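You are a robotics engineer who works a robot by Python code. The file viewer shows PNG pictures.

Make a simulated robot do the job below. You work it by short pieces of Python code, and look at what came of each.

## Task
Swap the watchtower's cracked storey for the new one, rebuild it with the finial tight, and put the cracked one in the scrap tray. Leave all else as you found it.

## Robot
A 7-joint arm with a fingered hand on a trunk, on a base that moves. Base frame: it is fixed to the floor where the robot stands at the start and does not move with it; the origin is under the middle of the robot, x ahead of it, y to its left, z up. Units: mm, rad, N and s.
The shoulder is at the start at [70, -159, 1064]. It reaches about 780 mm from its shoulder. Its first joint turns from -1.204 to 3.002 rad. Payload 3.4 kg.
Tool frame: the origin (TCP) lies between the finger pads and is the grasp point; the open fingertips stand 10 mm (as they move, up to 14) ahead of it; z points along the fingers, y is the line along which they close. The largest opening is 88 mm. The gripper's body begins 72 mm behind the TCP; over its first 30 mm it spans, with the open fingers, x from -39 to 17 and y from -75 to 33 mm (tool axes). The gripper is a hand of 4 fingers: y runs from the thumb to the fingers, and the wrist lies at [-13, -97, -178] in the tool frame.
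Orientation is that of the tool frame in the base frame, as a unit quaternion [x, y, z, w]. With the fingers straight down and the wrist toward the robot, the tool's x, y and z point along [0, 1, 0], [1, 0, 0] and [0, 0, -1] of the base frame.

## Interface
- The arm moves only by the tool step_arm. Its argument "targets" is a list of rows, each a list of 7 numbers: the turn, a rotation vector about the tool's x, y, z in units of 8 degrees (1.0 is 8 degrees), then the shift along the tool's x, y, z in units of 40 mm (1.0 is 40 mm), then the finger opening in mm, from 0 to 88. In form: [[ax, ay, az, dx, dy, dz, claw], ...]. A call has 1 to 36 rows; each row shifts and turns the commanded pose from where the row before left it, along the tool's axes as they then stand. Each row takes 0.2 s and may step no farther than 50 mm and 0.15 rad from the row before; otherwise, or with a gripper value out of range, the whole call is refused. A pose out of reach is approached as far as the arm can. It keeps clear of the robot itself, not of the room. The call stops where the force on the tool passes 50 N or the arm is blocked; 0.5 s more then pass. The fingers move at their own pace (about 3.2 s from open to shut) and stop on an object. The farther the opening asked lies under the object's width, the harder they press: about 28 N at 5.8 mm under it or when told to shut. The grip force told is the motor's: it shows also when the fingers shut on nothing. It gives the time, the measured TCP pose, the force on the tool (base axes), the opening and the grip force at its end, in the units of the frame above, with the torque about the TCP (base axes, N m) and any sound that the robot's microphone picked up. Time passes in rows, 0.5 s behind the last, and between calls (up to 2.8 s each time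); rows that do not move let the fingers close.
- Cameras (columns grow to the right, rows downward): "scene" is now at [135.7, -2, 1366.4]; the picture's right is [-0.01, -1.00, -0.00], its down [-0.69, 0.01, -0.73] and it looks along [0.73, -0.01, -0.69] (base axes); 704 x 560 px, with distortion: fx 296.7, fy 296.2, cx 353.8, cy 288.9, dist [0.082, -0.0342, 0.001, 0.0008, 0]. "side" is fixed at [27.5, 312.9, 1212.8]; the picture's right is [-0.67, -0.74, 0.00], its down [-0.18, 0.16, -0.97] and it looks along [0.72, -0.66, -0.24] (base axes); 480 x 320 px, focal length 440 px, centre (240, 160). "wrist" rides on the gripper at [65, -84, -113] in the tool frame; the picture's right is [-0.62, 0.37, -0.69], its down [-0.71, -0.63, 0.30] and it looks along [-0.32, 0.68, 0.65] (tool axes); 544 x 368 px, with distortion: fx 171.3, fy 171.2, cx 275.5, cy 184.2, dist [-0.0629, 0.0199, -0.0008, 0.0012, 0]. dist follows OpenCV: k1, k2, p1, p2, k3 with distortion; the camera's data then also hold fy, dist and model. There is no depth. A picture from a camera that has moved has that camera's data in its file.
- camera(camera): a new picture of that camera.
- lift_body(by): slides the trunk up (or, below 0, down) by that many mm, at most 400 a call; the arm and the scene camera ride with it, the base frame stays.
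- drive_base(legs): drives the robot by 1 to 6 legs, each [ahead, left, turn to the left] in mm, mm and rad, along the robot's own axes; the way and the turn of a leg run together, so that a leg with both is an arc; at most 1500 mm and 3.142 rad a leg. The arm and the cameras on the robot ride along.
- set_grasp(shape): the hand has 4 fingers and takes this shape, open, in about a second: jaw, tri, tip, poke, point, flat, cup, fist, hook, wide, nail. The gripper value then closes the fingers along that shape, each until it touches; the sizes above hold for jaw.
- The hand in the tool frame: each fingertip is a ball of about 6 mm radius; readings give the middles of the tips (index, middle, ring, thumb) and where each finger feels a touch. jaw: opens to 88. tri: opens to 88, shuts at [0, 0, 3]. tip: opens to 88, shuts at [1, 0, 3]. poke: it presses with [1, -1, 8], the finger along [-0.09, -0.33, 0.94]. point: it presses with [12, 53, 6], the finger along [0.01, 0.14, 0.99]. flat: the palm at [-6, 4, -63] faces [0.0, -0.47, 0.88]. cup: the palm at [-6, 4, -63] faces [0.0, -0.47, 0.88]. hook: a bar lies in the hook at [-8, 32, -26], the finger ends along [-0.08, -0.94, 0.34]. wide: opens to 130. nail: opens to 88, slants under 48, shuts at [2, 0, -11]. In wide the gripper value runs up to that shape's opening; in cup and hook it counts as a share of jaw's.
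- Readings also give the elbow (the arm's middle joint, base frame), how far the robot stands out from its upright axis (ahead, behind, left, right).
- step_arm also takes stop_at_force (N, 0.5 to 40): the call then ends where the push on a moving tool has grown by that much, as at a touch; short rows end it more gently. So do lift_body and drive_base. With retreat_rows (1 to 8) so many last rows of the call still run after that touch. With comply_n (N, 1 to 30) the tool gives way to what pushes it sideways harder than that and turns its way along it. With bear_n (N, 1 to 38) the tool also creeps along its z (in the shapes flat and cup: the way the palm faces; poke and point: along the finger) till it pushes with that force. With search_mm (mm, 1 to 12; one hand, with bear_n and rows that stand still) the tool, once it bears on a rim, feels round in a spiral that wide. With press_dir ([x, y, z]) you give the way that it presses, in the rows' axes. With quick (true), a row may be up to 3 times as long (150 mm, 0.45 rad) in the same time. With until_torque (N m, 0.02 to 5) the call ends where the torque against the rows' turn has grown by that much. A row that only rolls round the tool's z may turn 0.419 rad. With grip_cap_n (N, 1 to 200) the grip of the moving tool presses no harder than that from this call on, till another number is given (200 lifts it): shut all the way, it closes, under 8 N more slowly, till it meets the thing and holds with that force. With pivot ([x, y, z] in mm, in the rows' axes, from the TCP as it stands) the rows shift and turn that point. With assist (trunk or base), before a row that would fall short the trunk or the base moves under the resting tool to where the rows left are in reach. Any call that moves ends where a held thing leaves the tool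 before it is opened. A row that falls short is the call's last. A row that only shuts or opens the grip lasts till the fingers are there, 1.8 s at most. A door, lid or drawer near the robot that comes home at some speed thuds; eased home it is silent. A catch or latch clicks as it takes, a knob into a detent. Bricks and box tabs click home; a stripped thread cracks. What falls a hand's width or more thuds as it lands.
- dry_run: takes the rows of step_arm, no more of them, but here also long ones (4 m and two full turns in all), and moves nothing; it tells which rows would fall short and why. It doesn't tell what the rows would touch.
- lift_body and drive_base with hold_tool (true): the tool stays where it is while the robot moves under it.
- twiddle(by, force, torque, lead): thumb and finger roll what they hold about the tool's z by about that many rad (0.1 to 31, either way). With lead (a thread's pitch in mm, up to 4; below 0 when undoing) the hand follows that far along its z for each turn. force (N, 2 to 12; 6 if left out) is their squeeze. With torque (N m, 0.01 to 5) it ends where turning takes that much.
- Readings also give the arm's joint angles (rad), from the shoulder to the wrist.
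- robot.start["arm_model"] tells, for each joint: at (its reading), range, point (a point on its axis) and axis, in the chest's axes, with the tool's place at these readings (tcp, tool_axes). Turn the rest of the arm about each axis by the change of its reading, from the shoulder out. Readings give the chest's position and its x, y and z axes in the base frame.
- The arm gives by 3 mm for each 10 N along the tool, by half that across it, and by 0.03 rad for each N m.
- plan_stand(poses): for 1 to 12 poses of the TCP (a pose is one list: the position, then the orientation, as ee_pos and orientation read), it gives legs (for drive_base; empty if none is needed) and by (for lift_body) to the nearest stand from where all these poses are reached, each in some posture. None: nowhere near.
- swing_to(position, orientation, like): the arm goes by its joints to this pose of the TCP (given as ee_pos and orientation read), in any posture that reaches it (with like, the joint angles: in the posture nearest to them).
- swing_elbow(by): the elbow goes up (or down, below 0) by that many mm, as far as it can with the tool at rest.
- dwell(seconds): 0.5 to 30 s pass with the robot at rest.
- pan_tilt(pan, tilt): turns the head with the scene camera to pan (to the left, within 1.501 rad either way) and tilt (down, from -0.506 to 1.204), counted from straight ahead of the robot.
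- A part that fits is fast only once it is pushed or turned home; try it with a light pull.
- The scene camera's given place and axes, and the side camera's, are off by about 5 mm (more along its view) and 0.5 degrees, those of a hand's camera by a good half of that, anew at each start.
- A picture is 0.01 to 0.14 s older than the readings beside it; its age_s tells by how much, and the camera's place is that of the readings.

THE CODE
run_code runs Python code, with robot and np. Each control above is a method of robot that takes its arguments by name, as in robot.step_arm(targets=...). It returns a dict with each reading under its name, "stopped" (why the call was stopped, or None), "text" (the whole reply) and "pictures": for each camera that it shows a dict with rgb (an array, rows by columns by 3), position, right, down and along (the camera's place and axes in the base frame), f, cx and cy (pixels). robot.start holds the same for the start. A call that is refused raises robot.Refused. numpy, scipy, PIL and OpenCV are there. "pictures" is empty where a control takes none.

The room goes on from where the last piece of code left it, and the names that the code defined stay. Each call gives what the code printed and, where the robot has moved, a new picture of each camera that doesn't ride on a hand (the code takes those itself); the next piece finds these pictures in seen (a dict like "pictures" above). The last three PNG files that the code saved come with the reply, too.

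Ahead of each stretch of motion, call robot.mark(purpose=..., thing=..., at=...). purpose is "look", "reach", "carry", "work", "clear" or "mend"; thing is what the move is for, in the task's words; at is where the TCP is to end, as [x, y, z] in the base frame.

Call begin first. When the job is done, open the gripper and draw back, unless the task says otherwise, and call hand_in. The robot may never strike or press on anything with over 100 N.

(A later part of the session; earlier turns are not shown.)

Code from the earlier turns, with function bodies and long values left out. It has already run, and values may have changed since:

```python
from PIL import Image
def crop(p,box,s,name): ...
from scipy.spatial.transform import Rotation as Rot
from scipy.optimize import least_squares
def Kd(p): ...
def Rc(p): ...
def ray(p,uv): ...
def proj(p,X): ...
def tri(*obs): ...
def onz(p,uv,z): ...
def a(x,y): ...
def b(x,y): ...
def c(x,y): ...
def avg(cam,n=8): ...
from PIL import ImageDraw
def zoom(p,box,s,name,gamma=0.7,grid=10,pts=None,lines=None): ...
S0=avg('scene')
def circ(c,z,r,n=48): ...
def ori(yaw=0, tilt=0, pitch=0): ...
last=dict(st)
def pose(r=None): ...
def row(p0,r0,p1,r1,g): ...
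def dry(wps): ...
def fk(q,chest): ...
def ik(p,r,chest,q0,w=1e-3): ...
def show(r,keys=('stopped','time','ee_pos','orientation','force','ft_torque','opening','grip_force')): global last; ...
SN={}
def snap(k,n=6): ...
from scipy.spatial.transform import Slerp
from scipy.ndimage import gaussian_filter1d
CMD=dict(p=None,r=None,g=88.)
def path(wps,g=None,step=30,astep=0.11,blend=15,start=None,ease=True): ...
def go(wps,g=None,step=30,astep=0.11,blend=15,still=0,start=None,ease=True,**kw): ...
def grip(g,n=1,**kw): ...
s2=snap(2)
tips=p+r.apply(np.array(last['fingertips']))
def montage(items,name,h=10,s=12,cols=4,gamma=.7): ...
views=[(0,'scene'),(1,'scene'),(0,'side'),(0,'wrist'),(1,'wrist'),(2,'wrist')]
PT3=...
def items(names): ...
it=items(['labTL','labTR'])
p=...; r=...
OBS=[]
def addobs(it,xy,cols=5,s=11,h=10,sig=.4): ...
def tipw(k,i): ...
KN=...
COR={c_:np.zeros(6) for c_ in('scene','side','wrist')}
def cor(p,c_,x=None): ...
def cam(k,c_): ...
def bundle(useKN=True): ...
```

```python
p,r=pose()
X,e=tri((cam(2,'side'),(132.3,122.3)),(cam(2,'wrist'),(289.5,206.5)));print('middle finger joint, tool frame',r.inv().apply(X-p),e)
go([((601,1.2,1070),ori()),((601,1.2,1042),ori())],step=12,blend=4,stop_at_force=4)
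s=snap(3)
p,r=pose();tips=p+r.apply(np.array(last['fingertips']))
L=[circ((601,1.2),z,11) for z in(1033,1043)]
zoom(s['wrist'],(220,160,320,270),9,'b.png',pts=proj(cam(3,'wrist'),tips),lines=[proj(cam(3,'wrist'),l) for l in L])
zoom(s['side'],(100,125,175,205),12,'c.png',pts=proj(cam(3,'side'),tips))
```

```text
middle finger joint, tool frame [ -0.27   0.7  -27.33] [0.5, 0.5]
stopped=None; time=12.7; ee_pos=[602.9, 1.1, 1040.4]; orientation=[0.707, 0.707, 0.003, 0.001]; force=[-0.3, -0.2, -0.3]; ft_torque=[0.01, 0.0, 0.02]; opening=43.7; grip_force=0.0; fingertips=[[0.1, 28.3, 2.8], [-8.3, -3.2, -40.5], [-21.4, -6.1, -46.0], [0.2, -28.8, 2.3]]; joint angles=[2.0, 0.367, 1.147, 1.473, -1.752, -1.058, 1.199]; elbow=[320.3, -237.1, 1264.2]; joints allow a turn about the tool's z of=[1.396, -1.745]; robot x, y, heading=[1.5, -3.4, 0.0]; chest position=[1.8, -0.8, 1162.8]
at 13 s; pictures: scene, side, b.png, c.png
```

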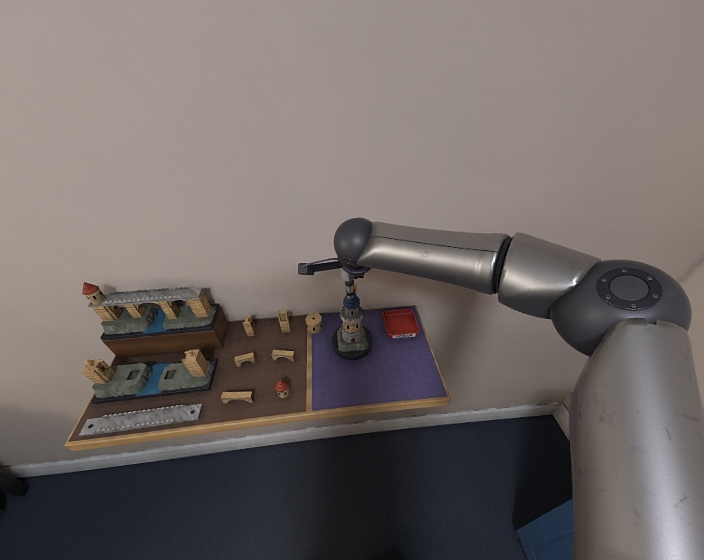

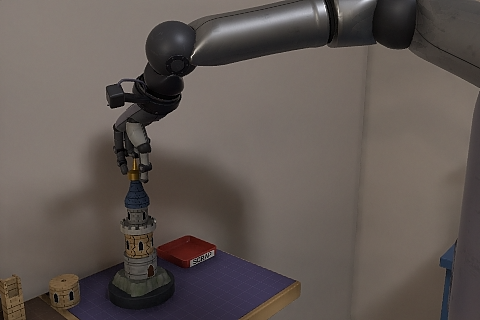

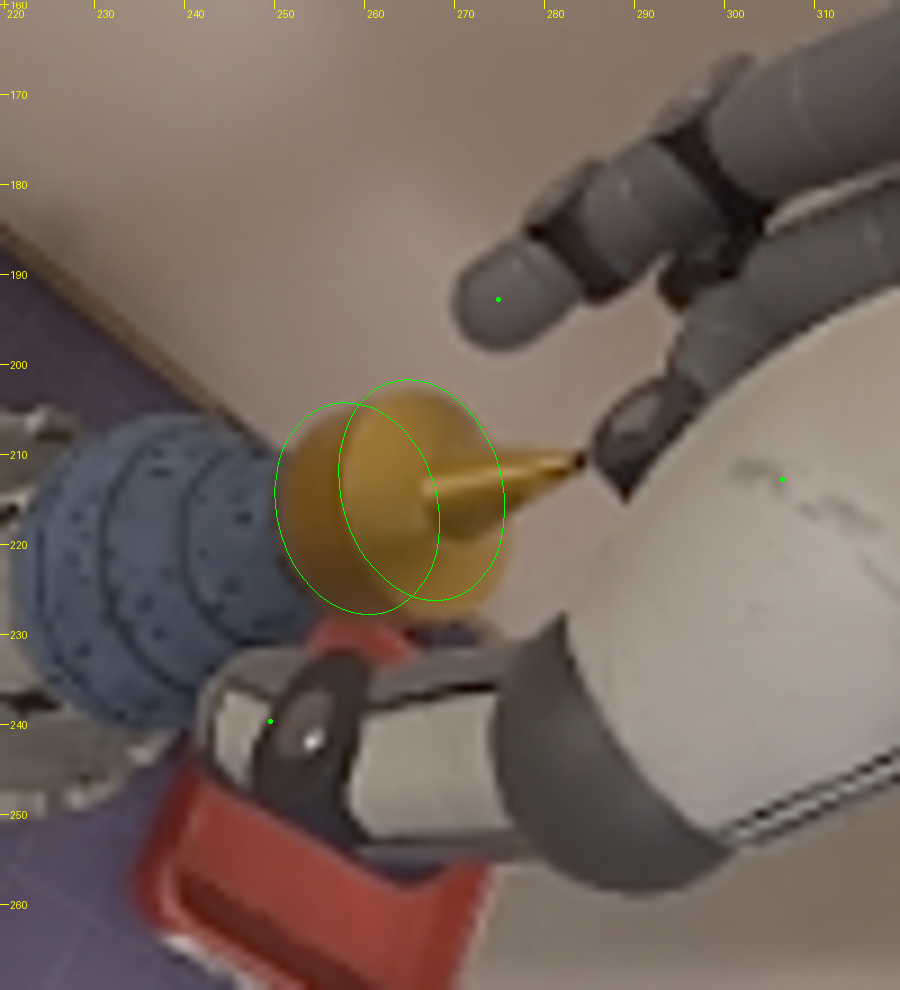

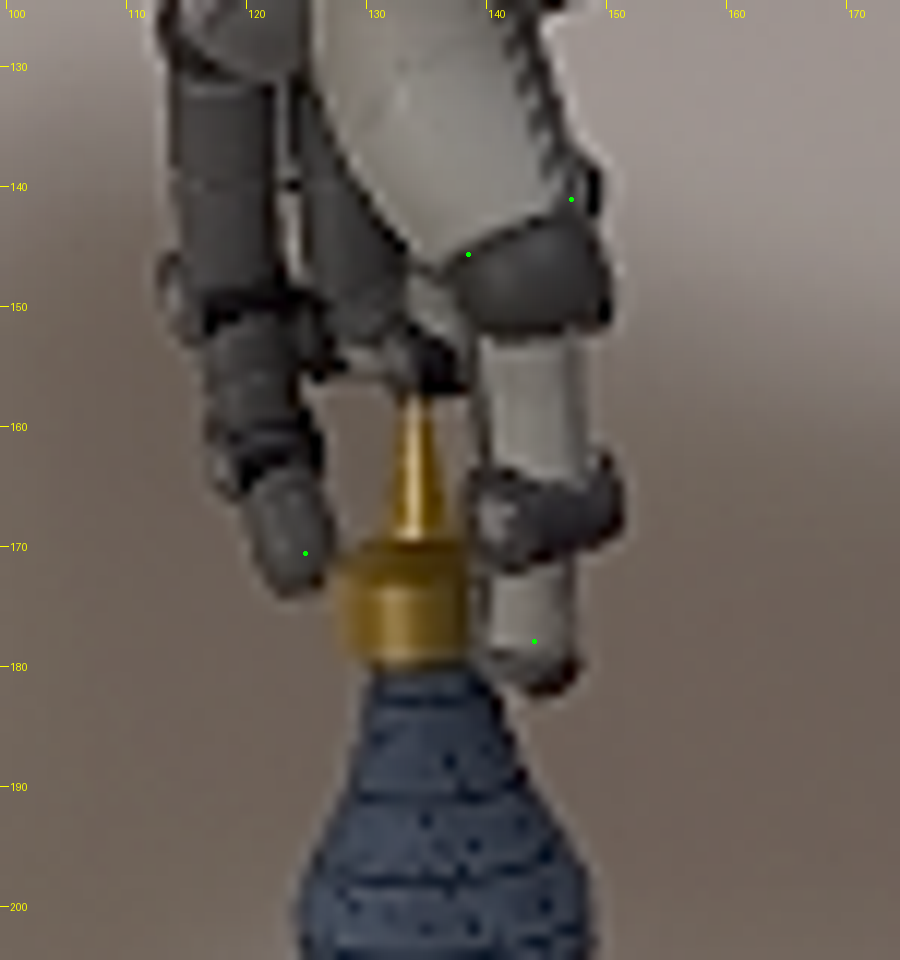

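```python
def rel(d,g=None,n=1,rv=(0,0,0),still=0,**kw):
    p,r=pose();g=CMD['g'] if g is None else g;CMD['g']=g
    q=[float(x) for x in np.r_[np.array(rv)/np.radians(8)/n,r.inv().apply(np.array(d,float))/40/n,g]]
    return show(robot.step_arm(targets=[q]*n+[[0]*6+[float(g)]]*still,**kw))
rel((-2,-1.1,0),g=10,n=2,still=6,grip_cap_n=6)
s=snap(4)
p,r=pose();tips=p+r.apply(np.array(last['fingertips']));print(tips,(tips[0]+tips[3])/2)
zoom(s['wrist'],(220,160,320,270),9,'b.png',pts=proj(cam(4,'wrist'),tips),lines=[proj(cam(4,'wrist'),l) for l in L])
zoom(s['side'],(100,125,175,205),12,'c.png',pts=proj(cam(4,'side'),tips))
```

```text
stopped=None; time=14.6; ee_pos=[600.7, 1.6, 1040.5]; orientation=[0.707, 0.707, 0.003, 0.001]; force=[-0.8, 2.0, 0.2]; mean force=[0.21, 0.94, 0.05]; ft_torque=[-0.01, -0.01, -0.03]; opening=21.4; grip_force=6.0; fingertips=[[0.4, 13.8, 3.2], [-6.9, -1.7, -48.2], [-20.6, -6.7, -53.2], [0.6, -17.4, 2.4]]; touch=[[0.6, 10.8, 3.0], None, None, [0.1, -12.0, 1.3]]; joint angles=[2.004, 0.372, 1.145, 1.484, -1.754, -1.058, 1.204]; elbow=[320.0, -235.2, 1263.9]; joints allow a turn about the tool's z of=[1.396, -1.745]; robot x, y, heading=[1.5, -3.4, 0.0]; chest position=[1.9, -0.5, 1162.8]
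[[ 614.52    2.01 1037.38]
 [ 598.73   -5.44 1088.67]
 [ 593.7   -19.15 1093.6 ]
 [ 583.31    2.21 1038.  ]] [ 598.92    2.11 1037.69]
at 15 s; pictures: scene, side, b.png, c.png
```

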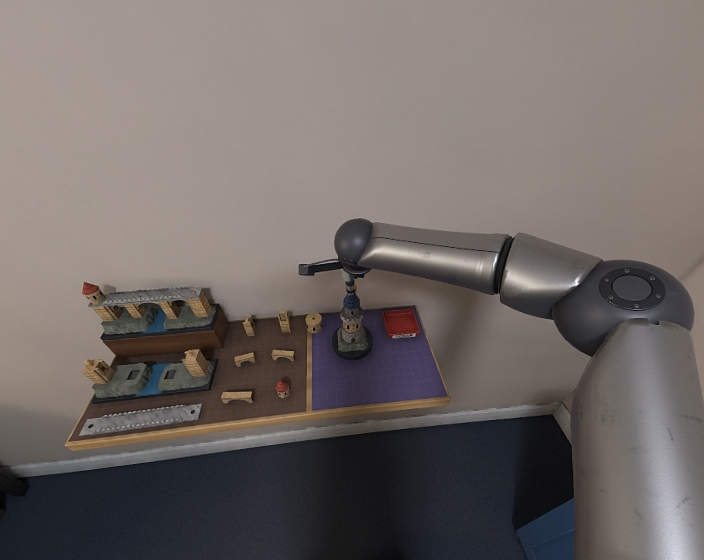

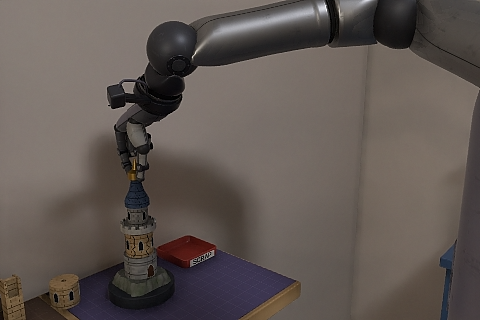

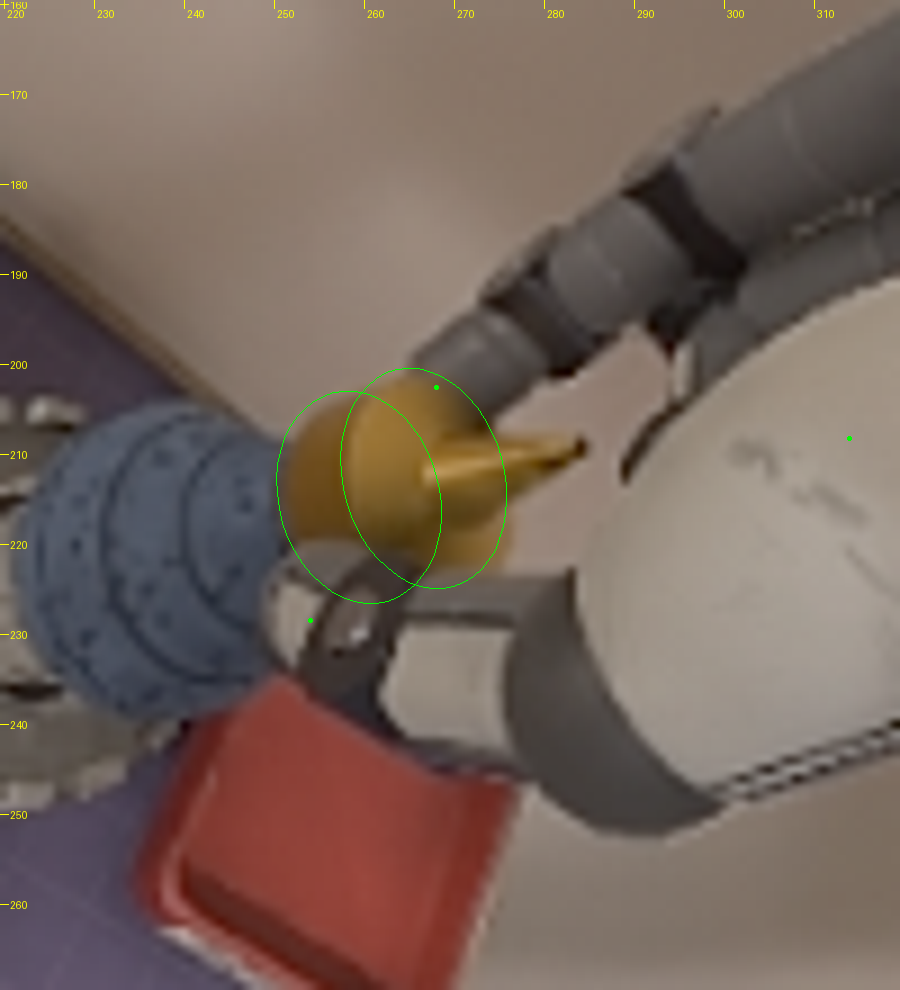

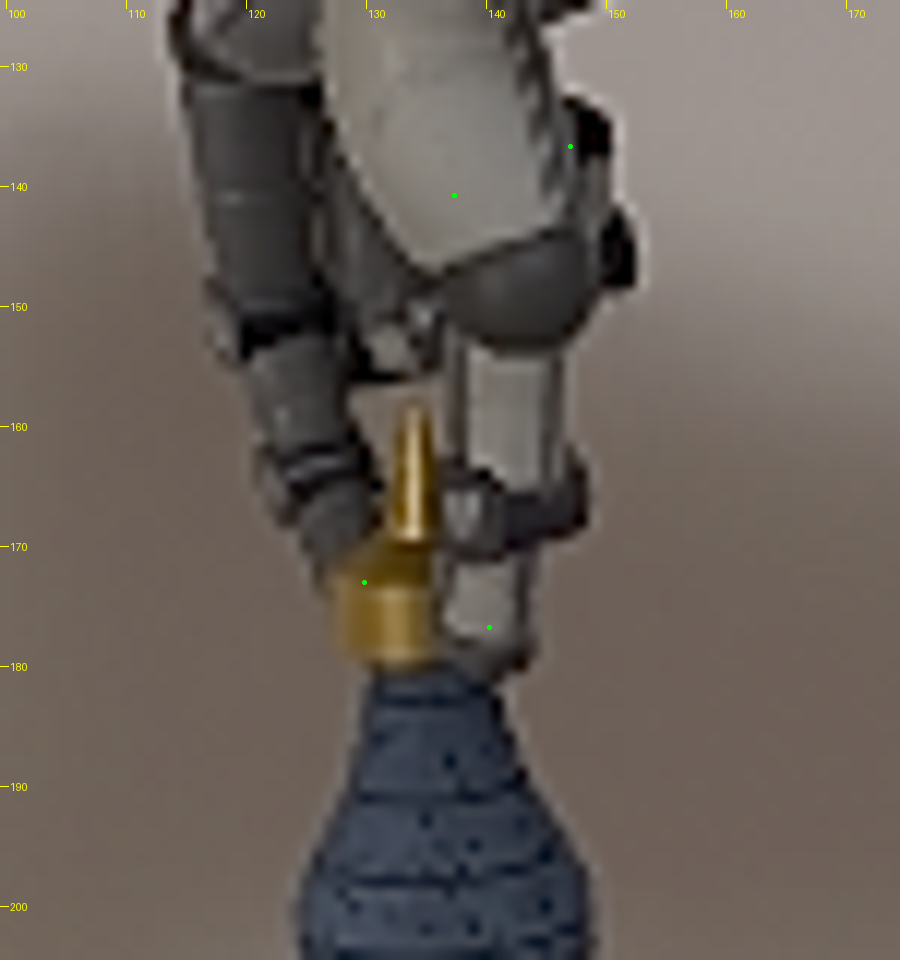

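```python
robot.mark(purpose='work',thing='finial',at=[600.5,1.7,1046])
r=robot.twiddle(by=-6.3,force=8,lead=-1.5);show(r);print(r['text'][:400])
s=snap(5)
def pair(ks,c_,box,s,name,**kw):
    ims=[]
    for k in ks:
        zoom(SN[k][c_],box,s,'/tmp/t.bmp',**kw);ims.append(np.array(Image.open('/tmp/t.bmp')))
    Image.fromarray(np.hstack(ims)).save(name)
pair((4,5),'side',(105,140,170,310),7,'a.png')
pair((4,5),'wrist',(160,170,310,290),5,'b.png')
```

```text
stopped=None; time=54.0; ee_pos=[600.1, 1.1, 1041.8]; orientation=[0.251, 0.968, 0.002, -0.002]; force=[0.6, 0.0, 0.4]; mean force=[-0.09, 0.43, -0.08]; ft_torque=[0.02, -0.02, 0.0]; opening=31.0; grip_force=0.1; fingertips=[[0.1, 20.8, 3.7], [-6.9, -2.9, -40.7], [-21.3, -5.0, -47.2], [0.6, -22.3, 1.7]]; joint angles=[1.744, 0.48, 1.471, 1.215, -1.182, -1.0, -0.4]; elbow=[328.8, -263.3, 1205.2]; robot x, y, heading=[1.5, -3.4, 0.0]; chest position=[1.9, -3.1, 1162.6]; fingers rolled=-6.301; strokes=4
time: 54.0
ee_pos: [600.1, 1.1, 1041.8]
orientation: [0.251, 0.968, 0.002, -0.002]
force: [0.6, 0.0, 0.4]
mean force: [-0.09, 0.43, -0.08]
ft_torque: [0.02, -0.02, 0.0]
opening: 31.0
grip_force: 0.1
shape: tip
fingertips: [[0.1, 20.8, 3.7], [-6.9, -2.9, -40.7], [-21.3, -5.0, -47.2], [0.6, -22.3, 1.7]]
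joint angles: [1.744, 0.48, 1.471, 1.215, -1.182, -1.0, -0.4]
elbow: [328.8, -263.3, 1205.2]
trun
at 54 s; pictures: scene, side, a.png, b.png
```

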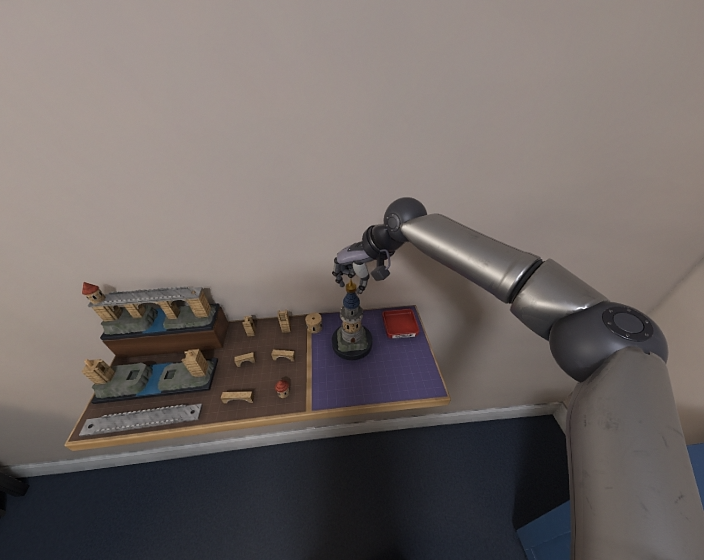

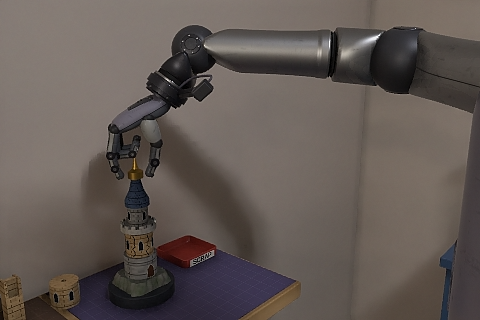

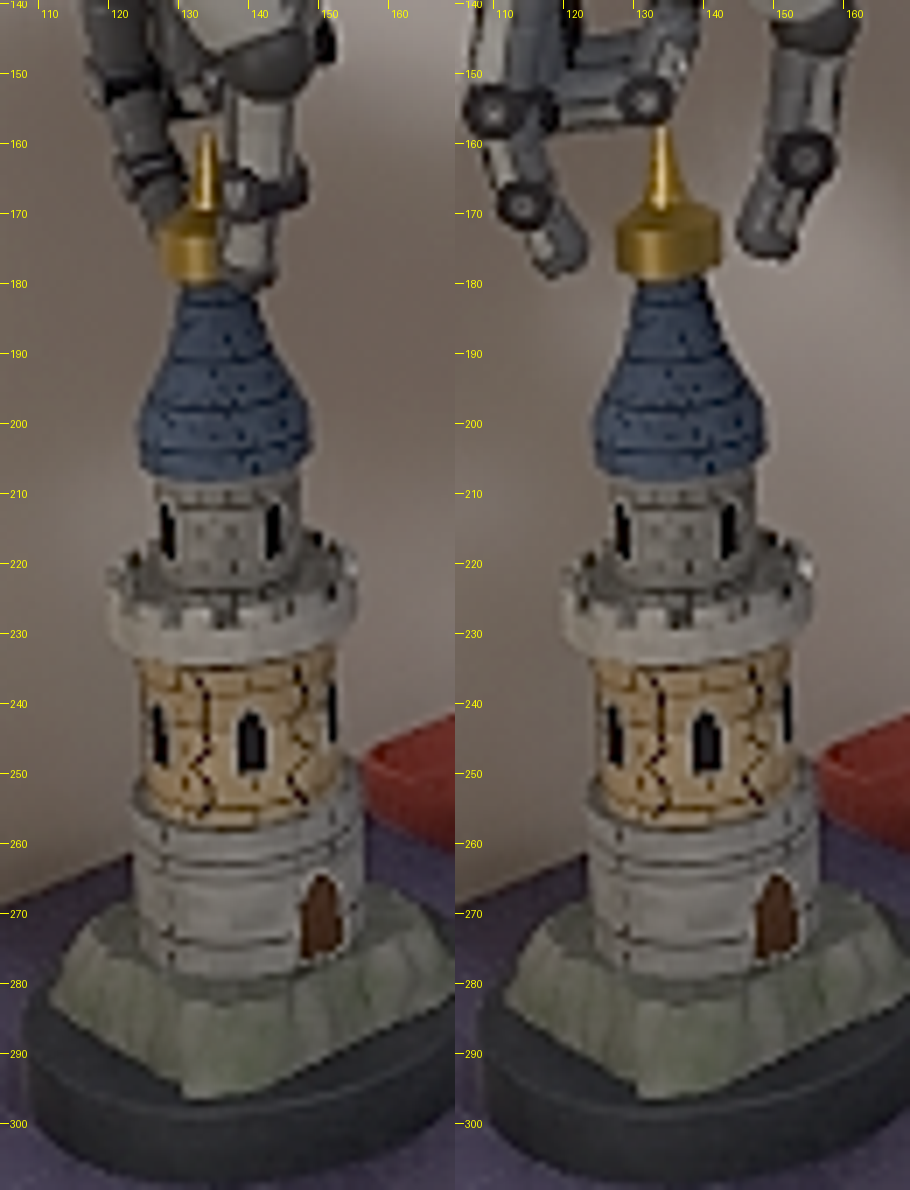

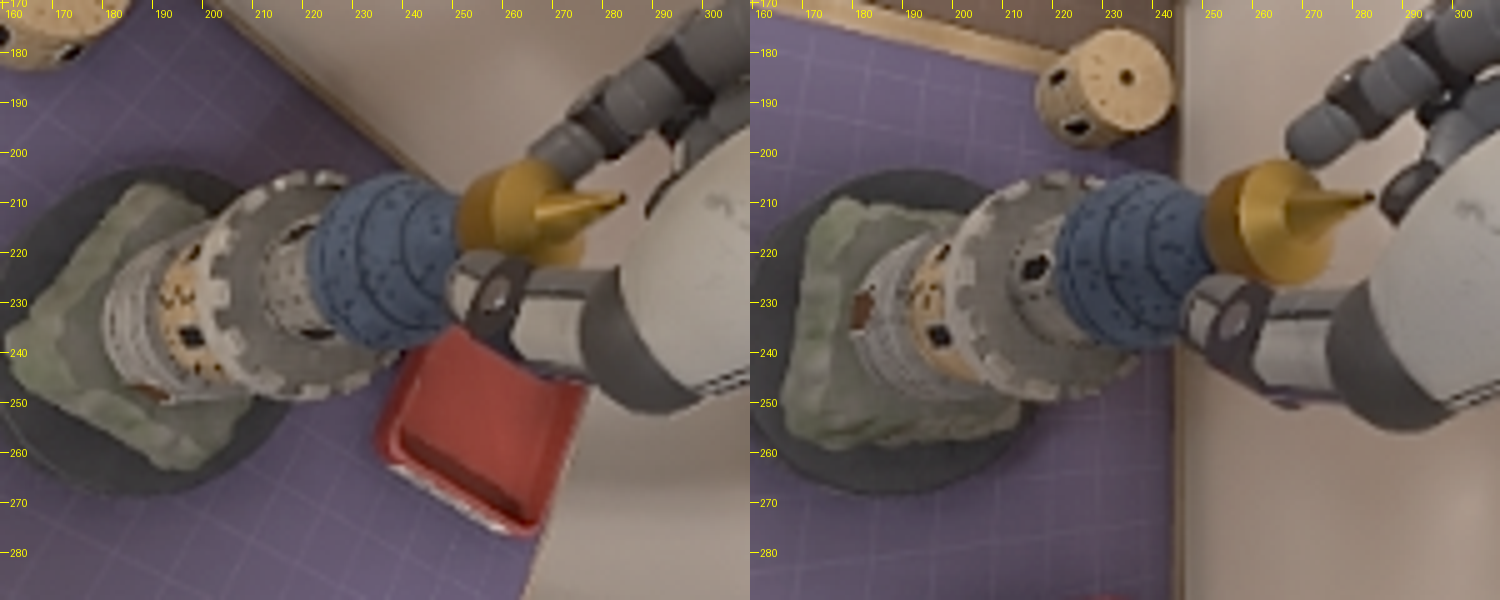

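```python
print(r['text'][400:])
def finprof(p):
    I=p['rgb'].astype(float);y=(I[...,0]-I[...,2])/(I.sum(2)+1)
    return y[165:184,132:138].mean(1), y[165:184,129:131].mean(1),y[165:184,139:141].mean(1),I[165:184,132:138].mean((1,2))
for j in range(4):
    for k in (1,2,5): print(k,finprof(SN[k]['side'])[j])
pair((1,2,5),'side',(120,150,150,190),14,'a.png',grid=5)
```

```text
k travel left (down, up): [-785.0, 55.0]
robot x, y, heading: [1.5, -3.4, 0.0]
stands out: [648.0, 225.0, 222.0, 332.0]
chest position: [1.9, -3.1, 1162.6]
chest axes: [[1.0, 0.0, -0.001], [0.0, 1.0, 0.0009], [0.001, -0.0009, 1.0]]
head pan, tilt: [-0.007, 0.756]
fingers rolled: -6.301
strokes: 4
1 [ 0.32  0.34  0.39  0.39  0.33  0.5   0.41  0.39  0.4   0.41  0.39  0.39  0.39  0.37  0.25  0.27 -0.03 -0.12 -0.32]
2 [ 0.33  0.36  0.39  0.37  0.31  0.56  0.46  0.45  0.45  0.36  0.39  0.39  0.39  0.38  0.25  0.27 -0.03 -0.12 -0.31]
5 [ 0.34  0.41  0.39  0.33  0.47  0.53  0.43  0.53  0.34  0.38  0.39  0.39  0.38  0.34  0.21  0.13 -0.09 -0.14 -0.3 ]
1 [0.05 0.05 0.05 0.05 0.07 0.18 0.3  0.34 0.39 0.44 0.42 0.42 0.42 0.4  0.28 0.08 0.04 0.02 0.01]
2 [0.08 0.07 0.08 0.08 0.09 0.2  0.32 0.38 0.41 0.41 0.43 0.43 0.42 0.4  0.28 0.09 0.04 0.03 0.01]
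5 [0.1  0.1  0.11 0.12 0.15 0.27 0.36 0.44 0.42 0.47 0.45 0.45 0.44 0.43 0.15 0.07 0.05 0.03 0.02]
1 [ 0.05  0.05  0.05  0.06  0.13  0.33  0.35  0.33  0.47  0.41  0.38  0.39  0.37  0.33  0.18  0.23 -0.16 -0.42 -0.19]
2 [ 0.09  0.09  0.09  0.11  0.17  0.31  0.36  0.36  0.43  0.4   0.38  0.39  0.38  0.33  0.17  0.2  -0.14 -0.31 -0.18]
5 [ 0.08  0.08  0.08  0.11  0.28  0.35  0.36  0.38  0.42  0.39  0.38  0.38  0.37  0.28  0.28  0.22 -0.21 -0.2  -0.18]
1 [89.61 84.17 72.22 72.44 87.72 47.17 54.78 55.67 54.56 57.17 57.67 57.72 57.61 58.72 68.61 28.67 31.94 38.78 16.22]
2 [70.39 68.61 65.78 66.83 78.89 32.61 38.33 38.28 41.33 60.44 57.28 57.22 57.44 57.67 67.67 28.33 32.28 39.   16.17]
5 [73.78 65.28 67.83 82.   50.06 31.28 35.5  31.17 58.72 58.28 57.56 58.22 58.22 60.78 66.   26.06 30.61 35.28 17.5 ]
at 54 s; pictures: a.png
```

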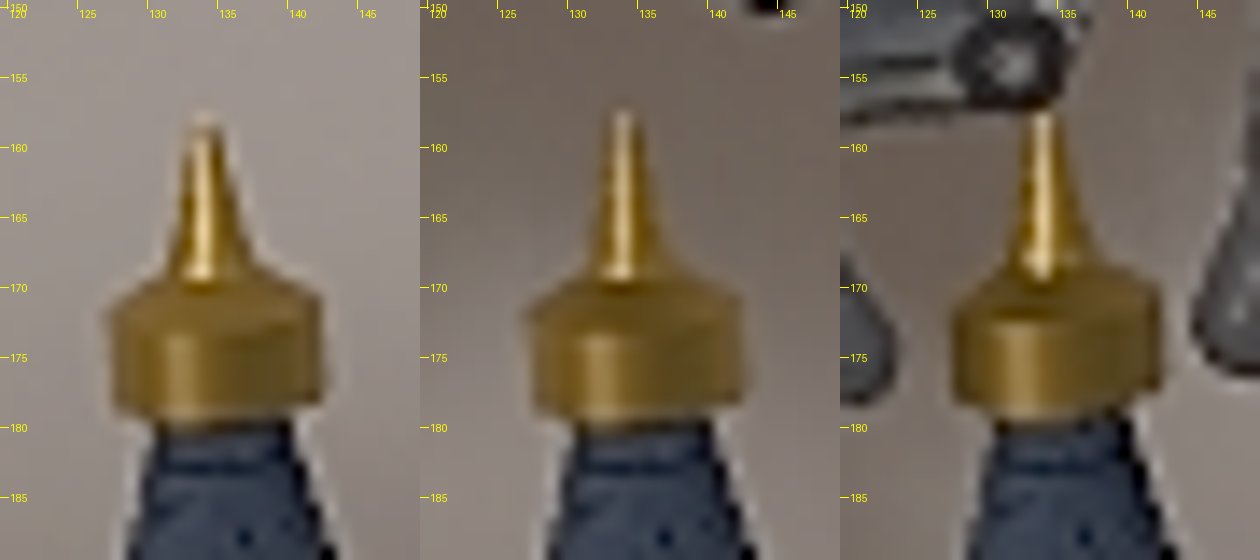

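```python
r=robot.twiddle(by=-19,force=8,lead=-0.7);show(r)
s=snap(6)
pair((2,5,6),'side',(115,145,155,195),10,'a.png',grid=5)
pair((5,6),'wrist',(220,170,310,260),7,'b.png')
```

```text
stopped=None; time=121.1; ee_pos=[600.1, 0.6, 1044.4]; orientation=[0.082, 0.997, -0.002, -0.005]; force=[-0.1, 0.0, 0.1]; mean force=[-0.19, -0.1, -0.34]; ft_torque=[0.03, 0.01, -0.01]; opening=23.0; grip_force=0.1; fingertips=[[-0.6, 19.9, 4.5], [-6.6, -3.5, -40.1], [-21.8, -6.2, -47.5], [0.0, -19.7, 2.5]]; joint angles=[1.822, 0.347, 1.272, 0.953, -0.738, -1.143, -0.963]; elbow=[336.7, -228.2, 1222.0]; robot x, y, heading=[1.5, -3.4, 0.0]; chest position=[2.0, -3.0, 1163.0]; fingers rolled=-9.774; strokes=7
at 121 s; pictures: scene, side, a.png, b.png
```

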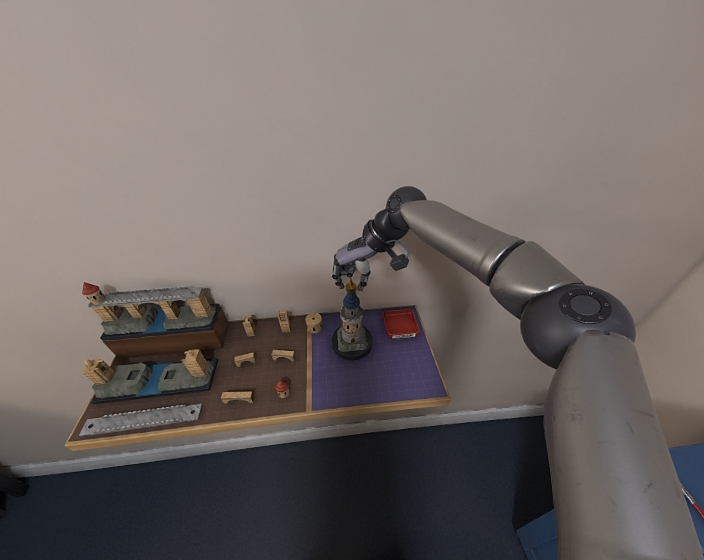

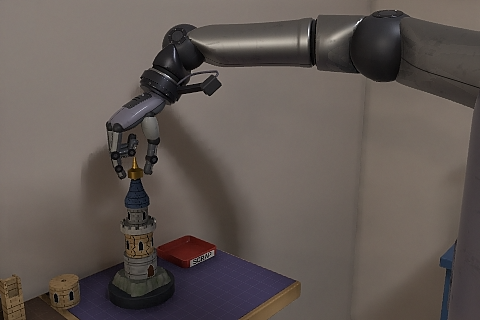

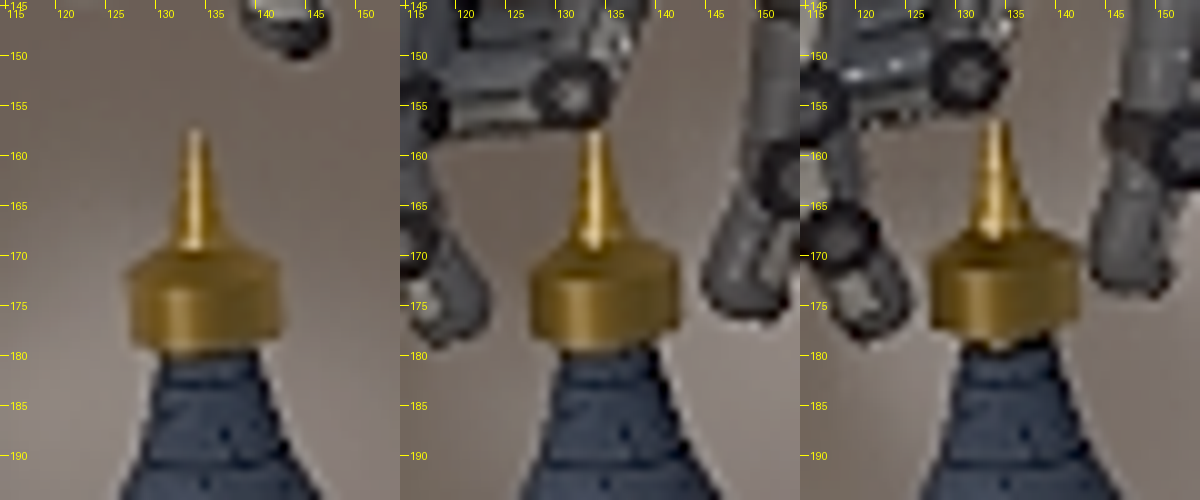

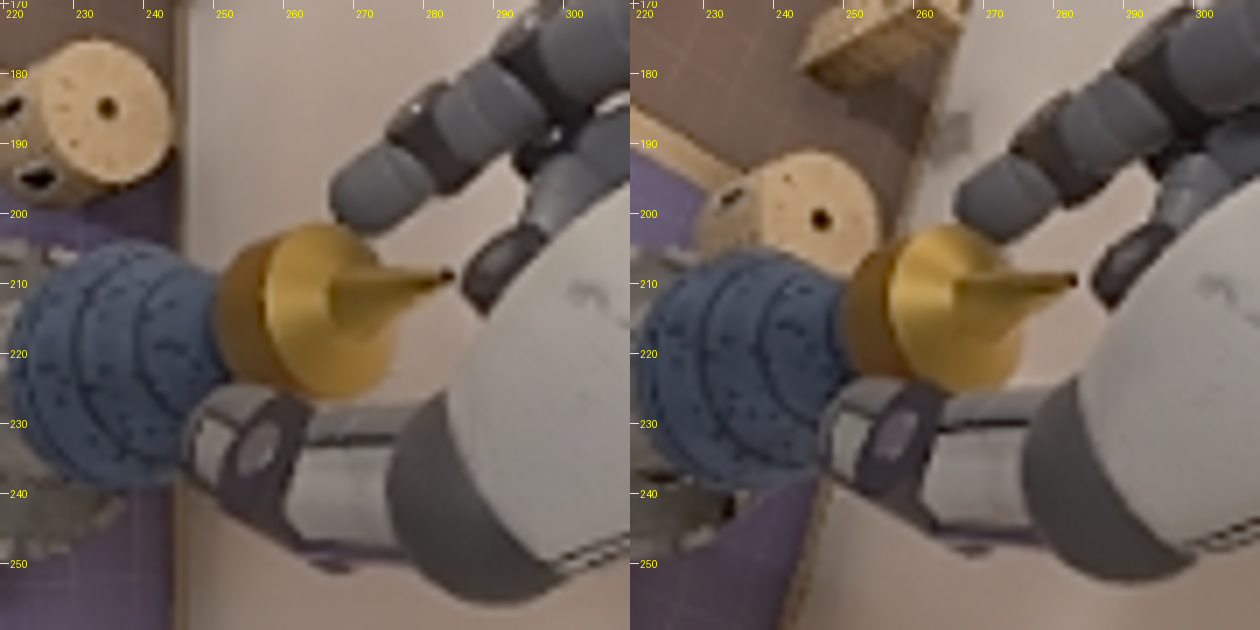

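```python
print(r['text'][-200:])
rel((0,0.6,-1.8))
r=robot.twiddle(by=-19,force=8,lead=-0.7);show(r)
s=snap(7)
pair((2,6,7),'side',(115,145,155,195),10,'a.png',grid=5)
pair((6,7),'wrist',(220,170,310,260),7,'b.png')
```

```text
225.0, 222.0, 302.0]
chest position: [2.0, -3.0, 1163.0]
chest axes: [[1.0, 0.0, -0.0011], [0.0, 1.0, 0.0009], [0.0011, -0.0009, 1.0]]
head pan, tilt: [-0.007, 0.756]
fingers rolled: -9.774
strokes: 7
stopped=None; time=122.0; ee_pos=[599.9, 1.8, 1042.0]; orientation=[0.082, 0.997, -0.002, -0.005]; force=[1.0, 0.0, 0.7]; ft_torque=[-0.02, -0.02, -0.01]; opening=16.7; grip_force=5.8; fingertips=[[-0.3, 14.2, 4.1], [-6.7, -2.5, -41.4], [-20.4, -6.0, -49.2], [0.1, -16.3, 2.1]]; touch=[[0.8, 9.8, 4.2], None, None, [-0.1, -12.0, 3.1]]; joint angles=[1.82, 0.347, 1.272, 0.951, -0.738, -1.14, -0.963]; elbow=[336.6, -228.4, 1223.0]; joints allow a turn about the tool's z of=[2.269, -0.349]; robot x, y, heading=[1.5, -3.4, 0.0]; chest position=[2.1, -2.8, 1163.0]
stopped=None; time=186.6; ee_pos=[600.9, 1.1, 1044.1]; orientation=[0.088, 0.996, -0.001, -0.008]; force=[-0.6, -0.1, 0.3]; mean force=[0.01, 0.37, -0.21]; ft_torque=[0.0, 0.0, 0.0]; opening=25.9; grip_force=0.0; fingertips=[[-0.3, 20.0, 3.8], [-7.2, -3.7, -41.2], [-21.1, -5.5, -47.0], [0.0, -19.6, 2.4]]; joint angles=[1.908, 0.316, 1.079, 0.951, -0.538, -1.089, -1.028]; elbow=[331.9, -221.2, 1239.6]; robot x, y, heading=[1.5, -3.4, 0.0]; chest position=[2.0, -3.0, 1163.0]; fingers rolled=-7.33; strokes=7
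at 187 s; pictures: scene, side, a.png, b.png
```

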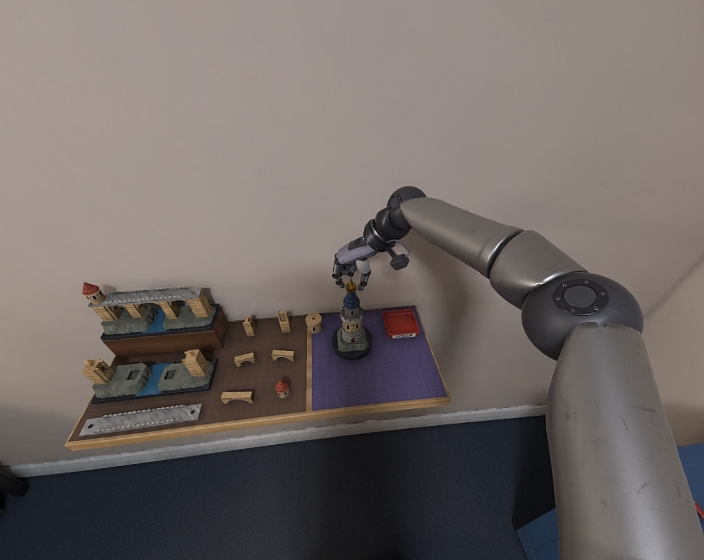

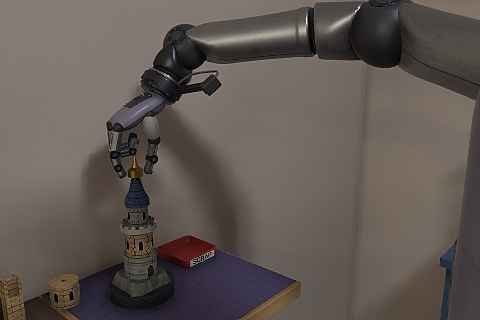

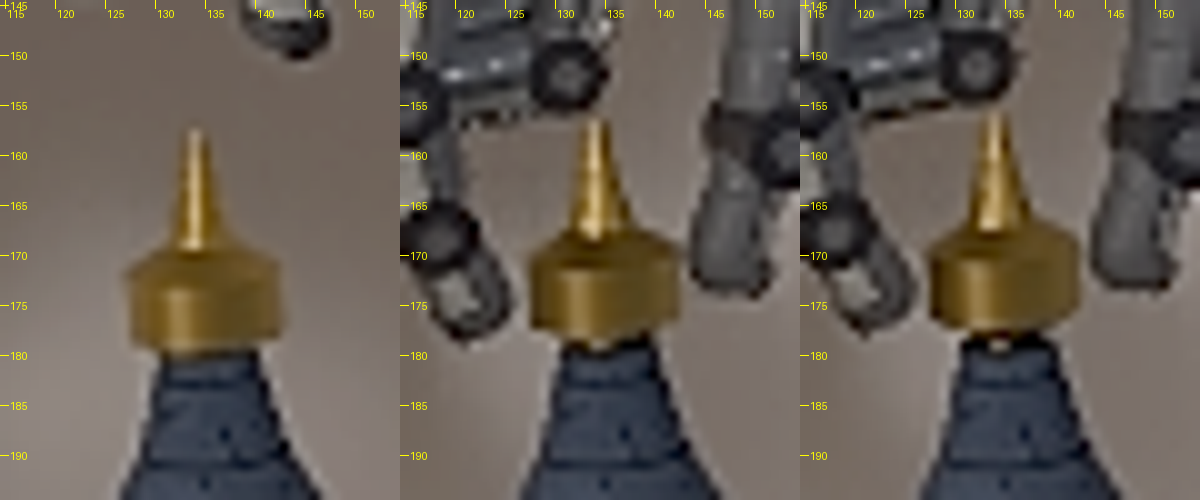

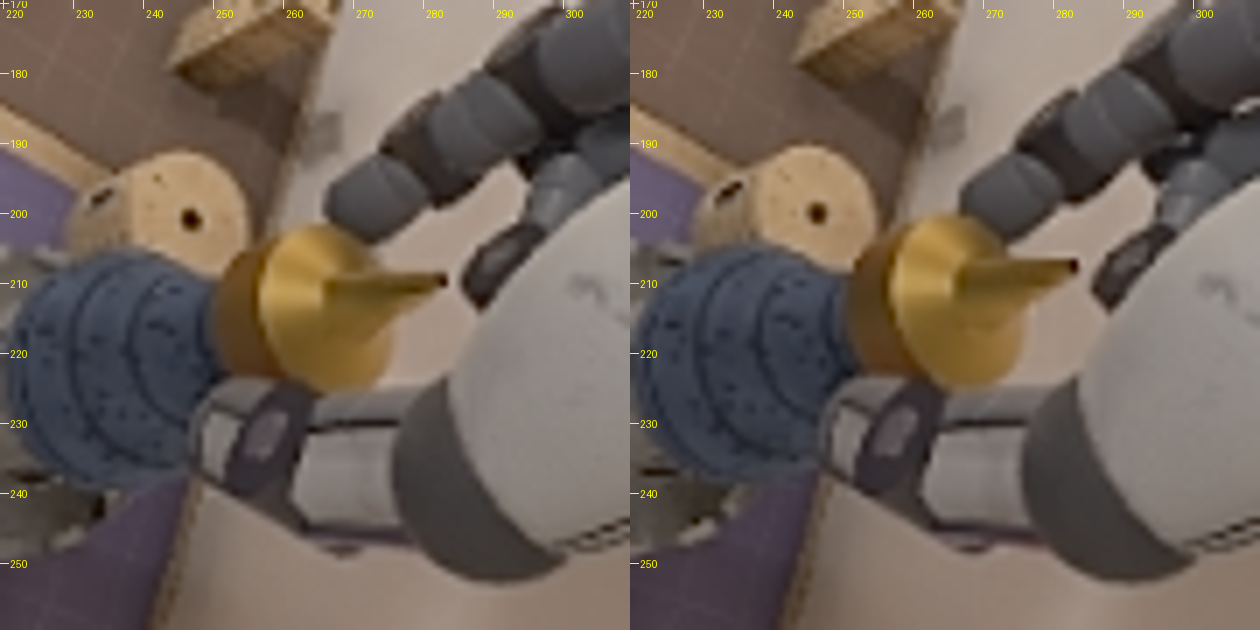

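```python
go([((600.3,1.6,1043.4),ori(0))],g=32,astep=0.14)
r=robot.twiddle(by=-19,force=8,lead=-0.8);show(r)
s=snap(8)
pair((2,7,8),'side',(115,145,155,195),10,'a.png',grid=5)
pair((7,8),'wrist',(220,170,310,260),7,'b.png')
```

```text
stopped=None; time=189.6; ee_pos=[600.4, 0.7, 1044.1]; orientation=[0.707, 0.708, 0.0, 0.001]; force=[0.2, 1.2, 0.2]; ft_torque=[0.01, -0.01, 0.02]; opening=30.7; grip_force=0.1; fingertips=[[-0.1, 22.6, 2.8], [-7.0, -2.9, -40.3], [-21.1, -5.5, -47.0], [0.5, -23.4, 3.5]]; joint angles=[2.491, -0.216, 0.244, 1.485, -0.48, -0.396, 0.721]; elbow=[257.2, -93.7, 1364.0]; joints allow a turn about the tool's z of=[0.0, -1.745]; robot x, y, heading=[1.5, -3.4, 0.0]; chest position=[0.1, -0.5, 1163.5]
stopped=it has come off its thread and is still held; time=217.5; ee_pos=[602.0, 1.1, 1049.5]; orientation=[0.084, 0.996, 0.0, 0.001]; force=[0.2, 0.7, -0.9]; ft_torque=[0.02, 0.0, 0.03]; opening=18.4; grip_force=8.4; fingertips=[[0.7, 14.7, 4.0], [-7.3, -1.9, -49.0], [-21.0, -4.0, -54.7], [-0.1, -15.8, 2.3]]; touch=[[0.5, 11.1, 3.8], None, None, [-0.3, -12.1, 2.3]]; joint angles=[1.833, 0.356, 1.271, 0.965, -0.738, -1.127, -0.958]; elbow=[332.2, -233.4, 1225.8]; robot x, y, heading=[1.5, -3.4, 0.0]; chest position=[0.5, -0.9, 1163.9]; fingers rolled=-3.508; strokes=4
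at 217 s; pictures: scene, side, a.png, b.png
```

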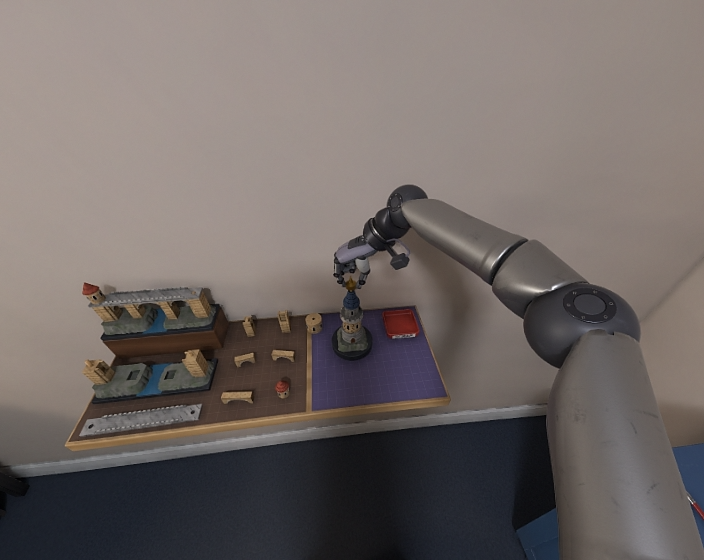

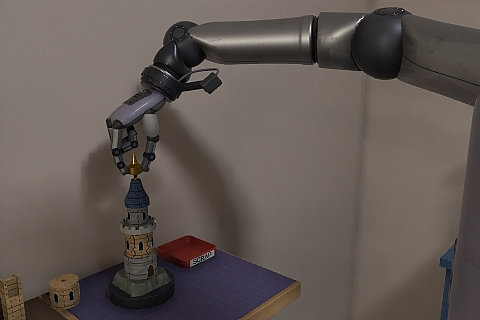

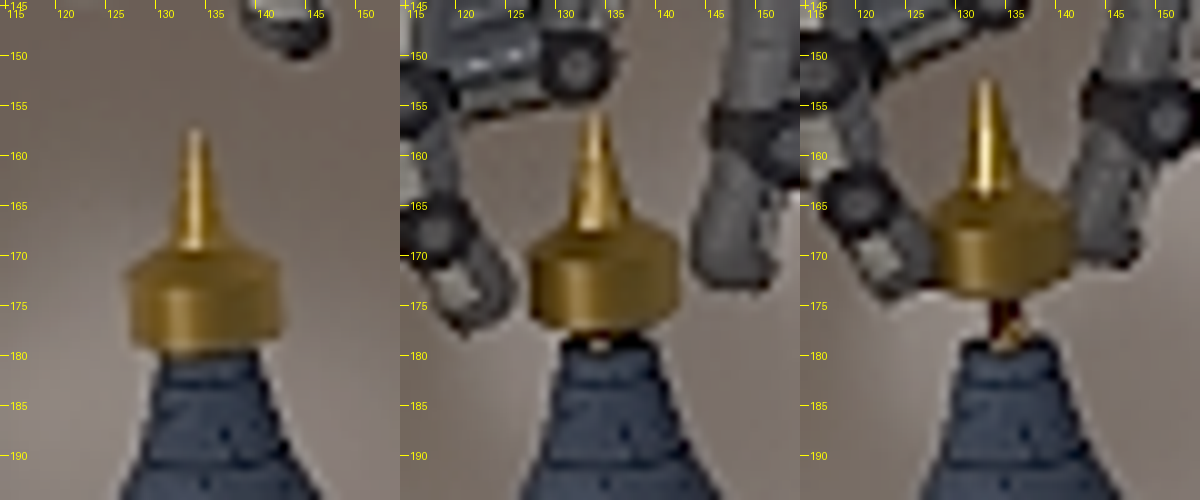

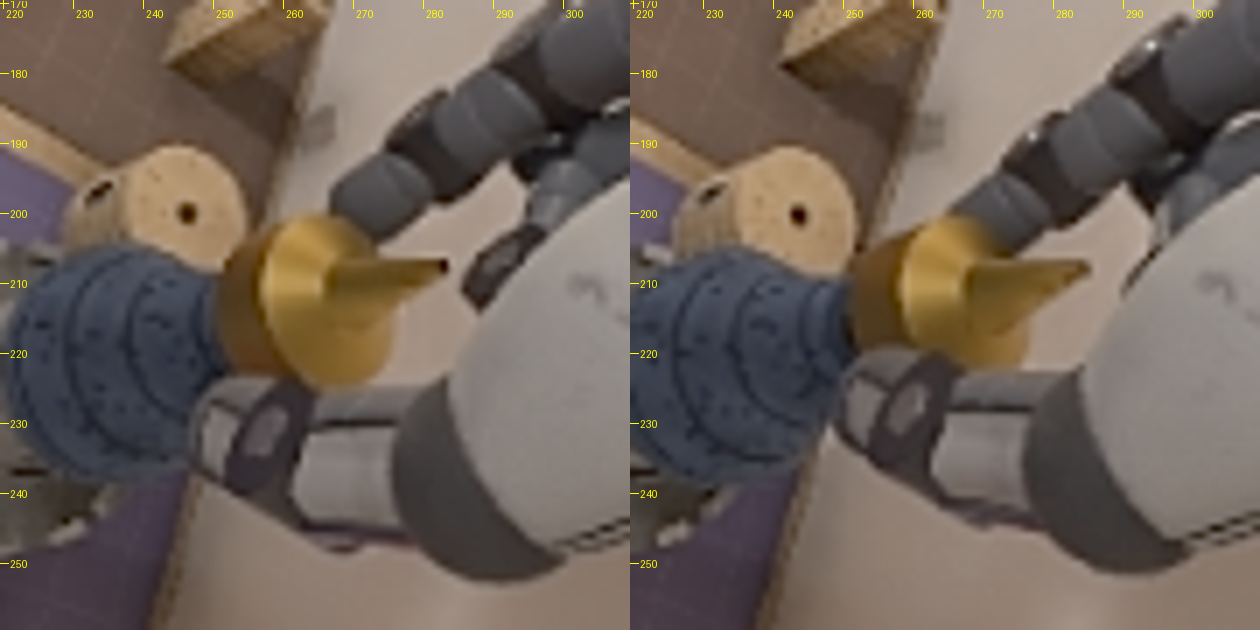

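```python
robot.mark(purpose='carry',thing='finial',at=[565,-150,847])
rel((0,0,28),g=10,n=4,grip_cap_n=8)
s=snap(9)
zoom(s['side'],(105,120,165,200),12,'a.png',grid=5)
zoom(s['wrist'],(190,170,310,260),9,'b.png')
```

```text
stopped=None; time=218.8; ee_pos=[599.5, 0.2, 1076.9]; orientation=[0.085, 0.996, 0.0, 0.001]; force=[-1.0, -0.2, -0.6]; ft_torque=[0.02, -0.02, 0.0]; opening=18.4; grip_force=8.3; fingertips=[[0.7, 14.7, 4.0], [-7.3, -1.9, -49.0], [-21.0, -4.0, -54.7], [-0.1, -15.8, 2.3]]; touch=[[-0.4, 11.1, 2.6], None, None, [0.4, -11.8, 2.1]]; joint angles=[1.878, 0.342, 1.274, 0.937, -0.719, -1.178, -0.944]; elbow=[331.1, -227.0, 1240.1]; joints allow a turn about the tool's z of=[2.269, -0.349]; robot x, y, heading=[1.5, -3.4, 0.0]; chest position=[0.5, -0.9, 1163.9]
at 219 s; pictures: scene, side, a.png, b.png
```

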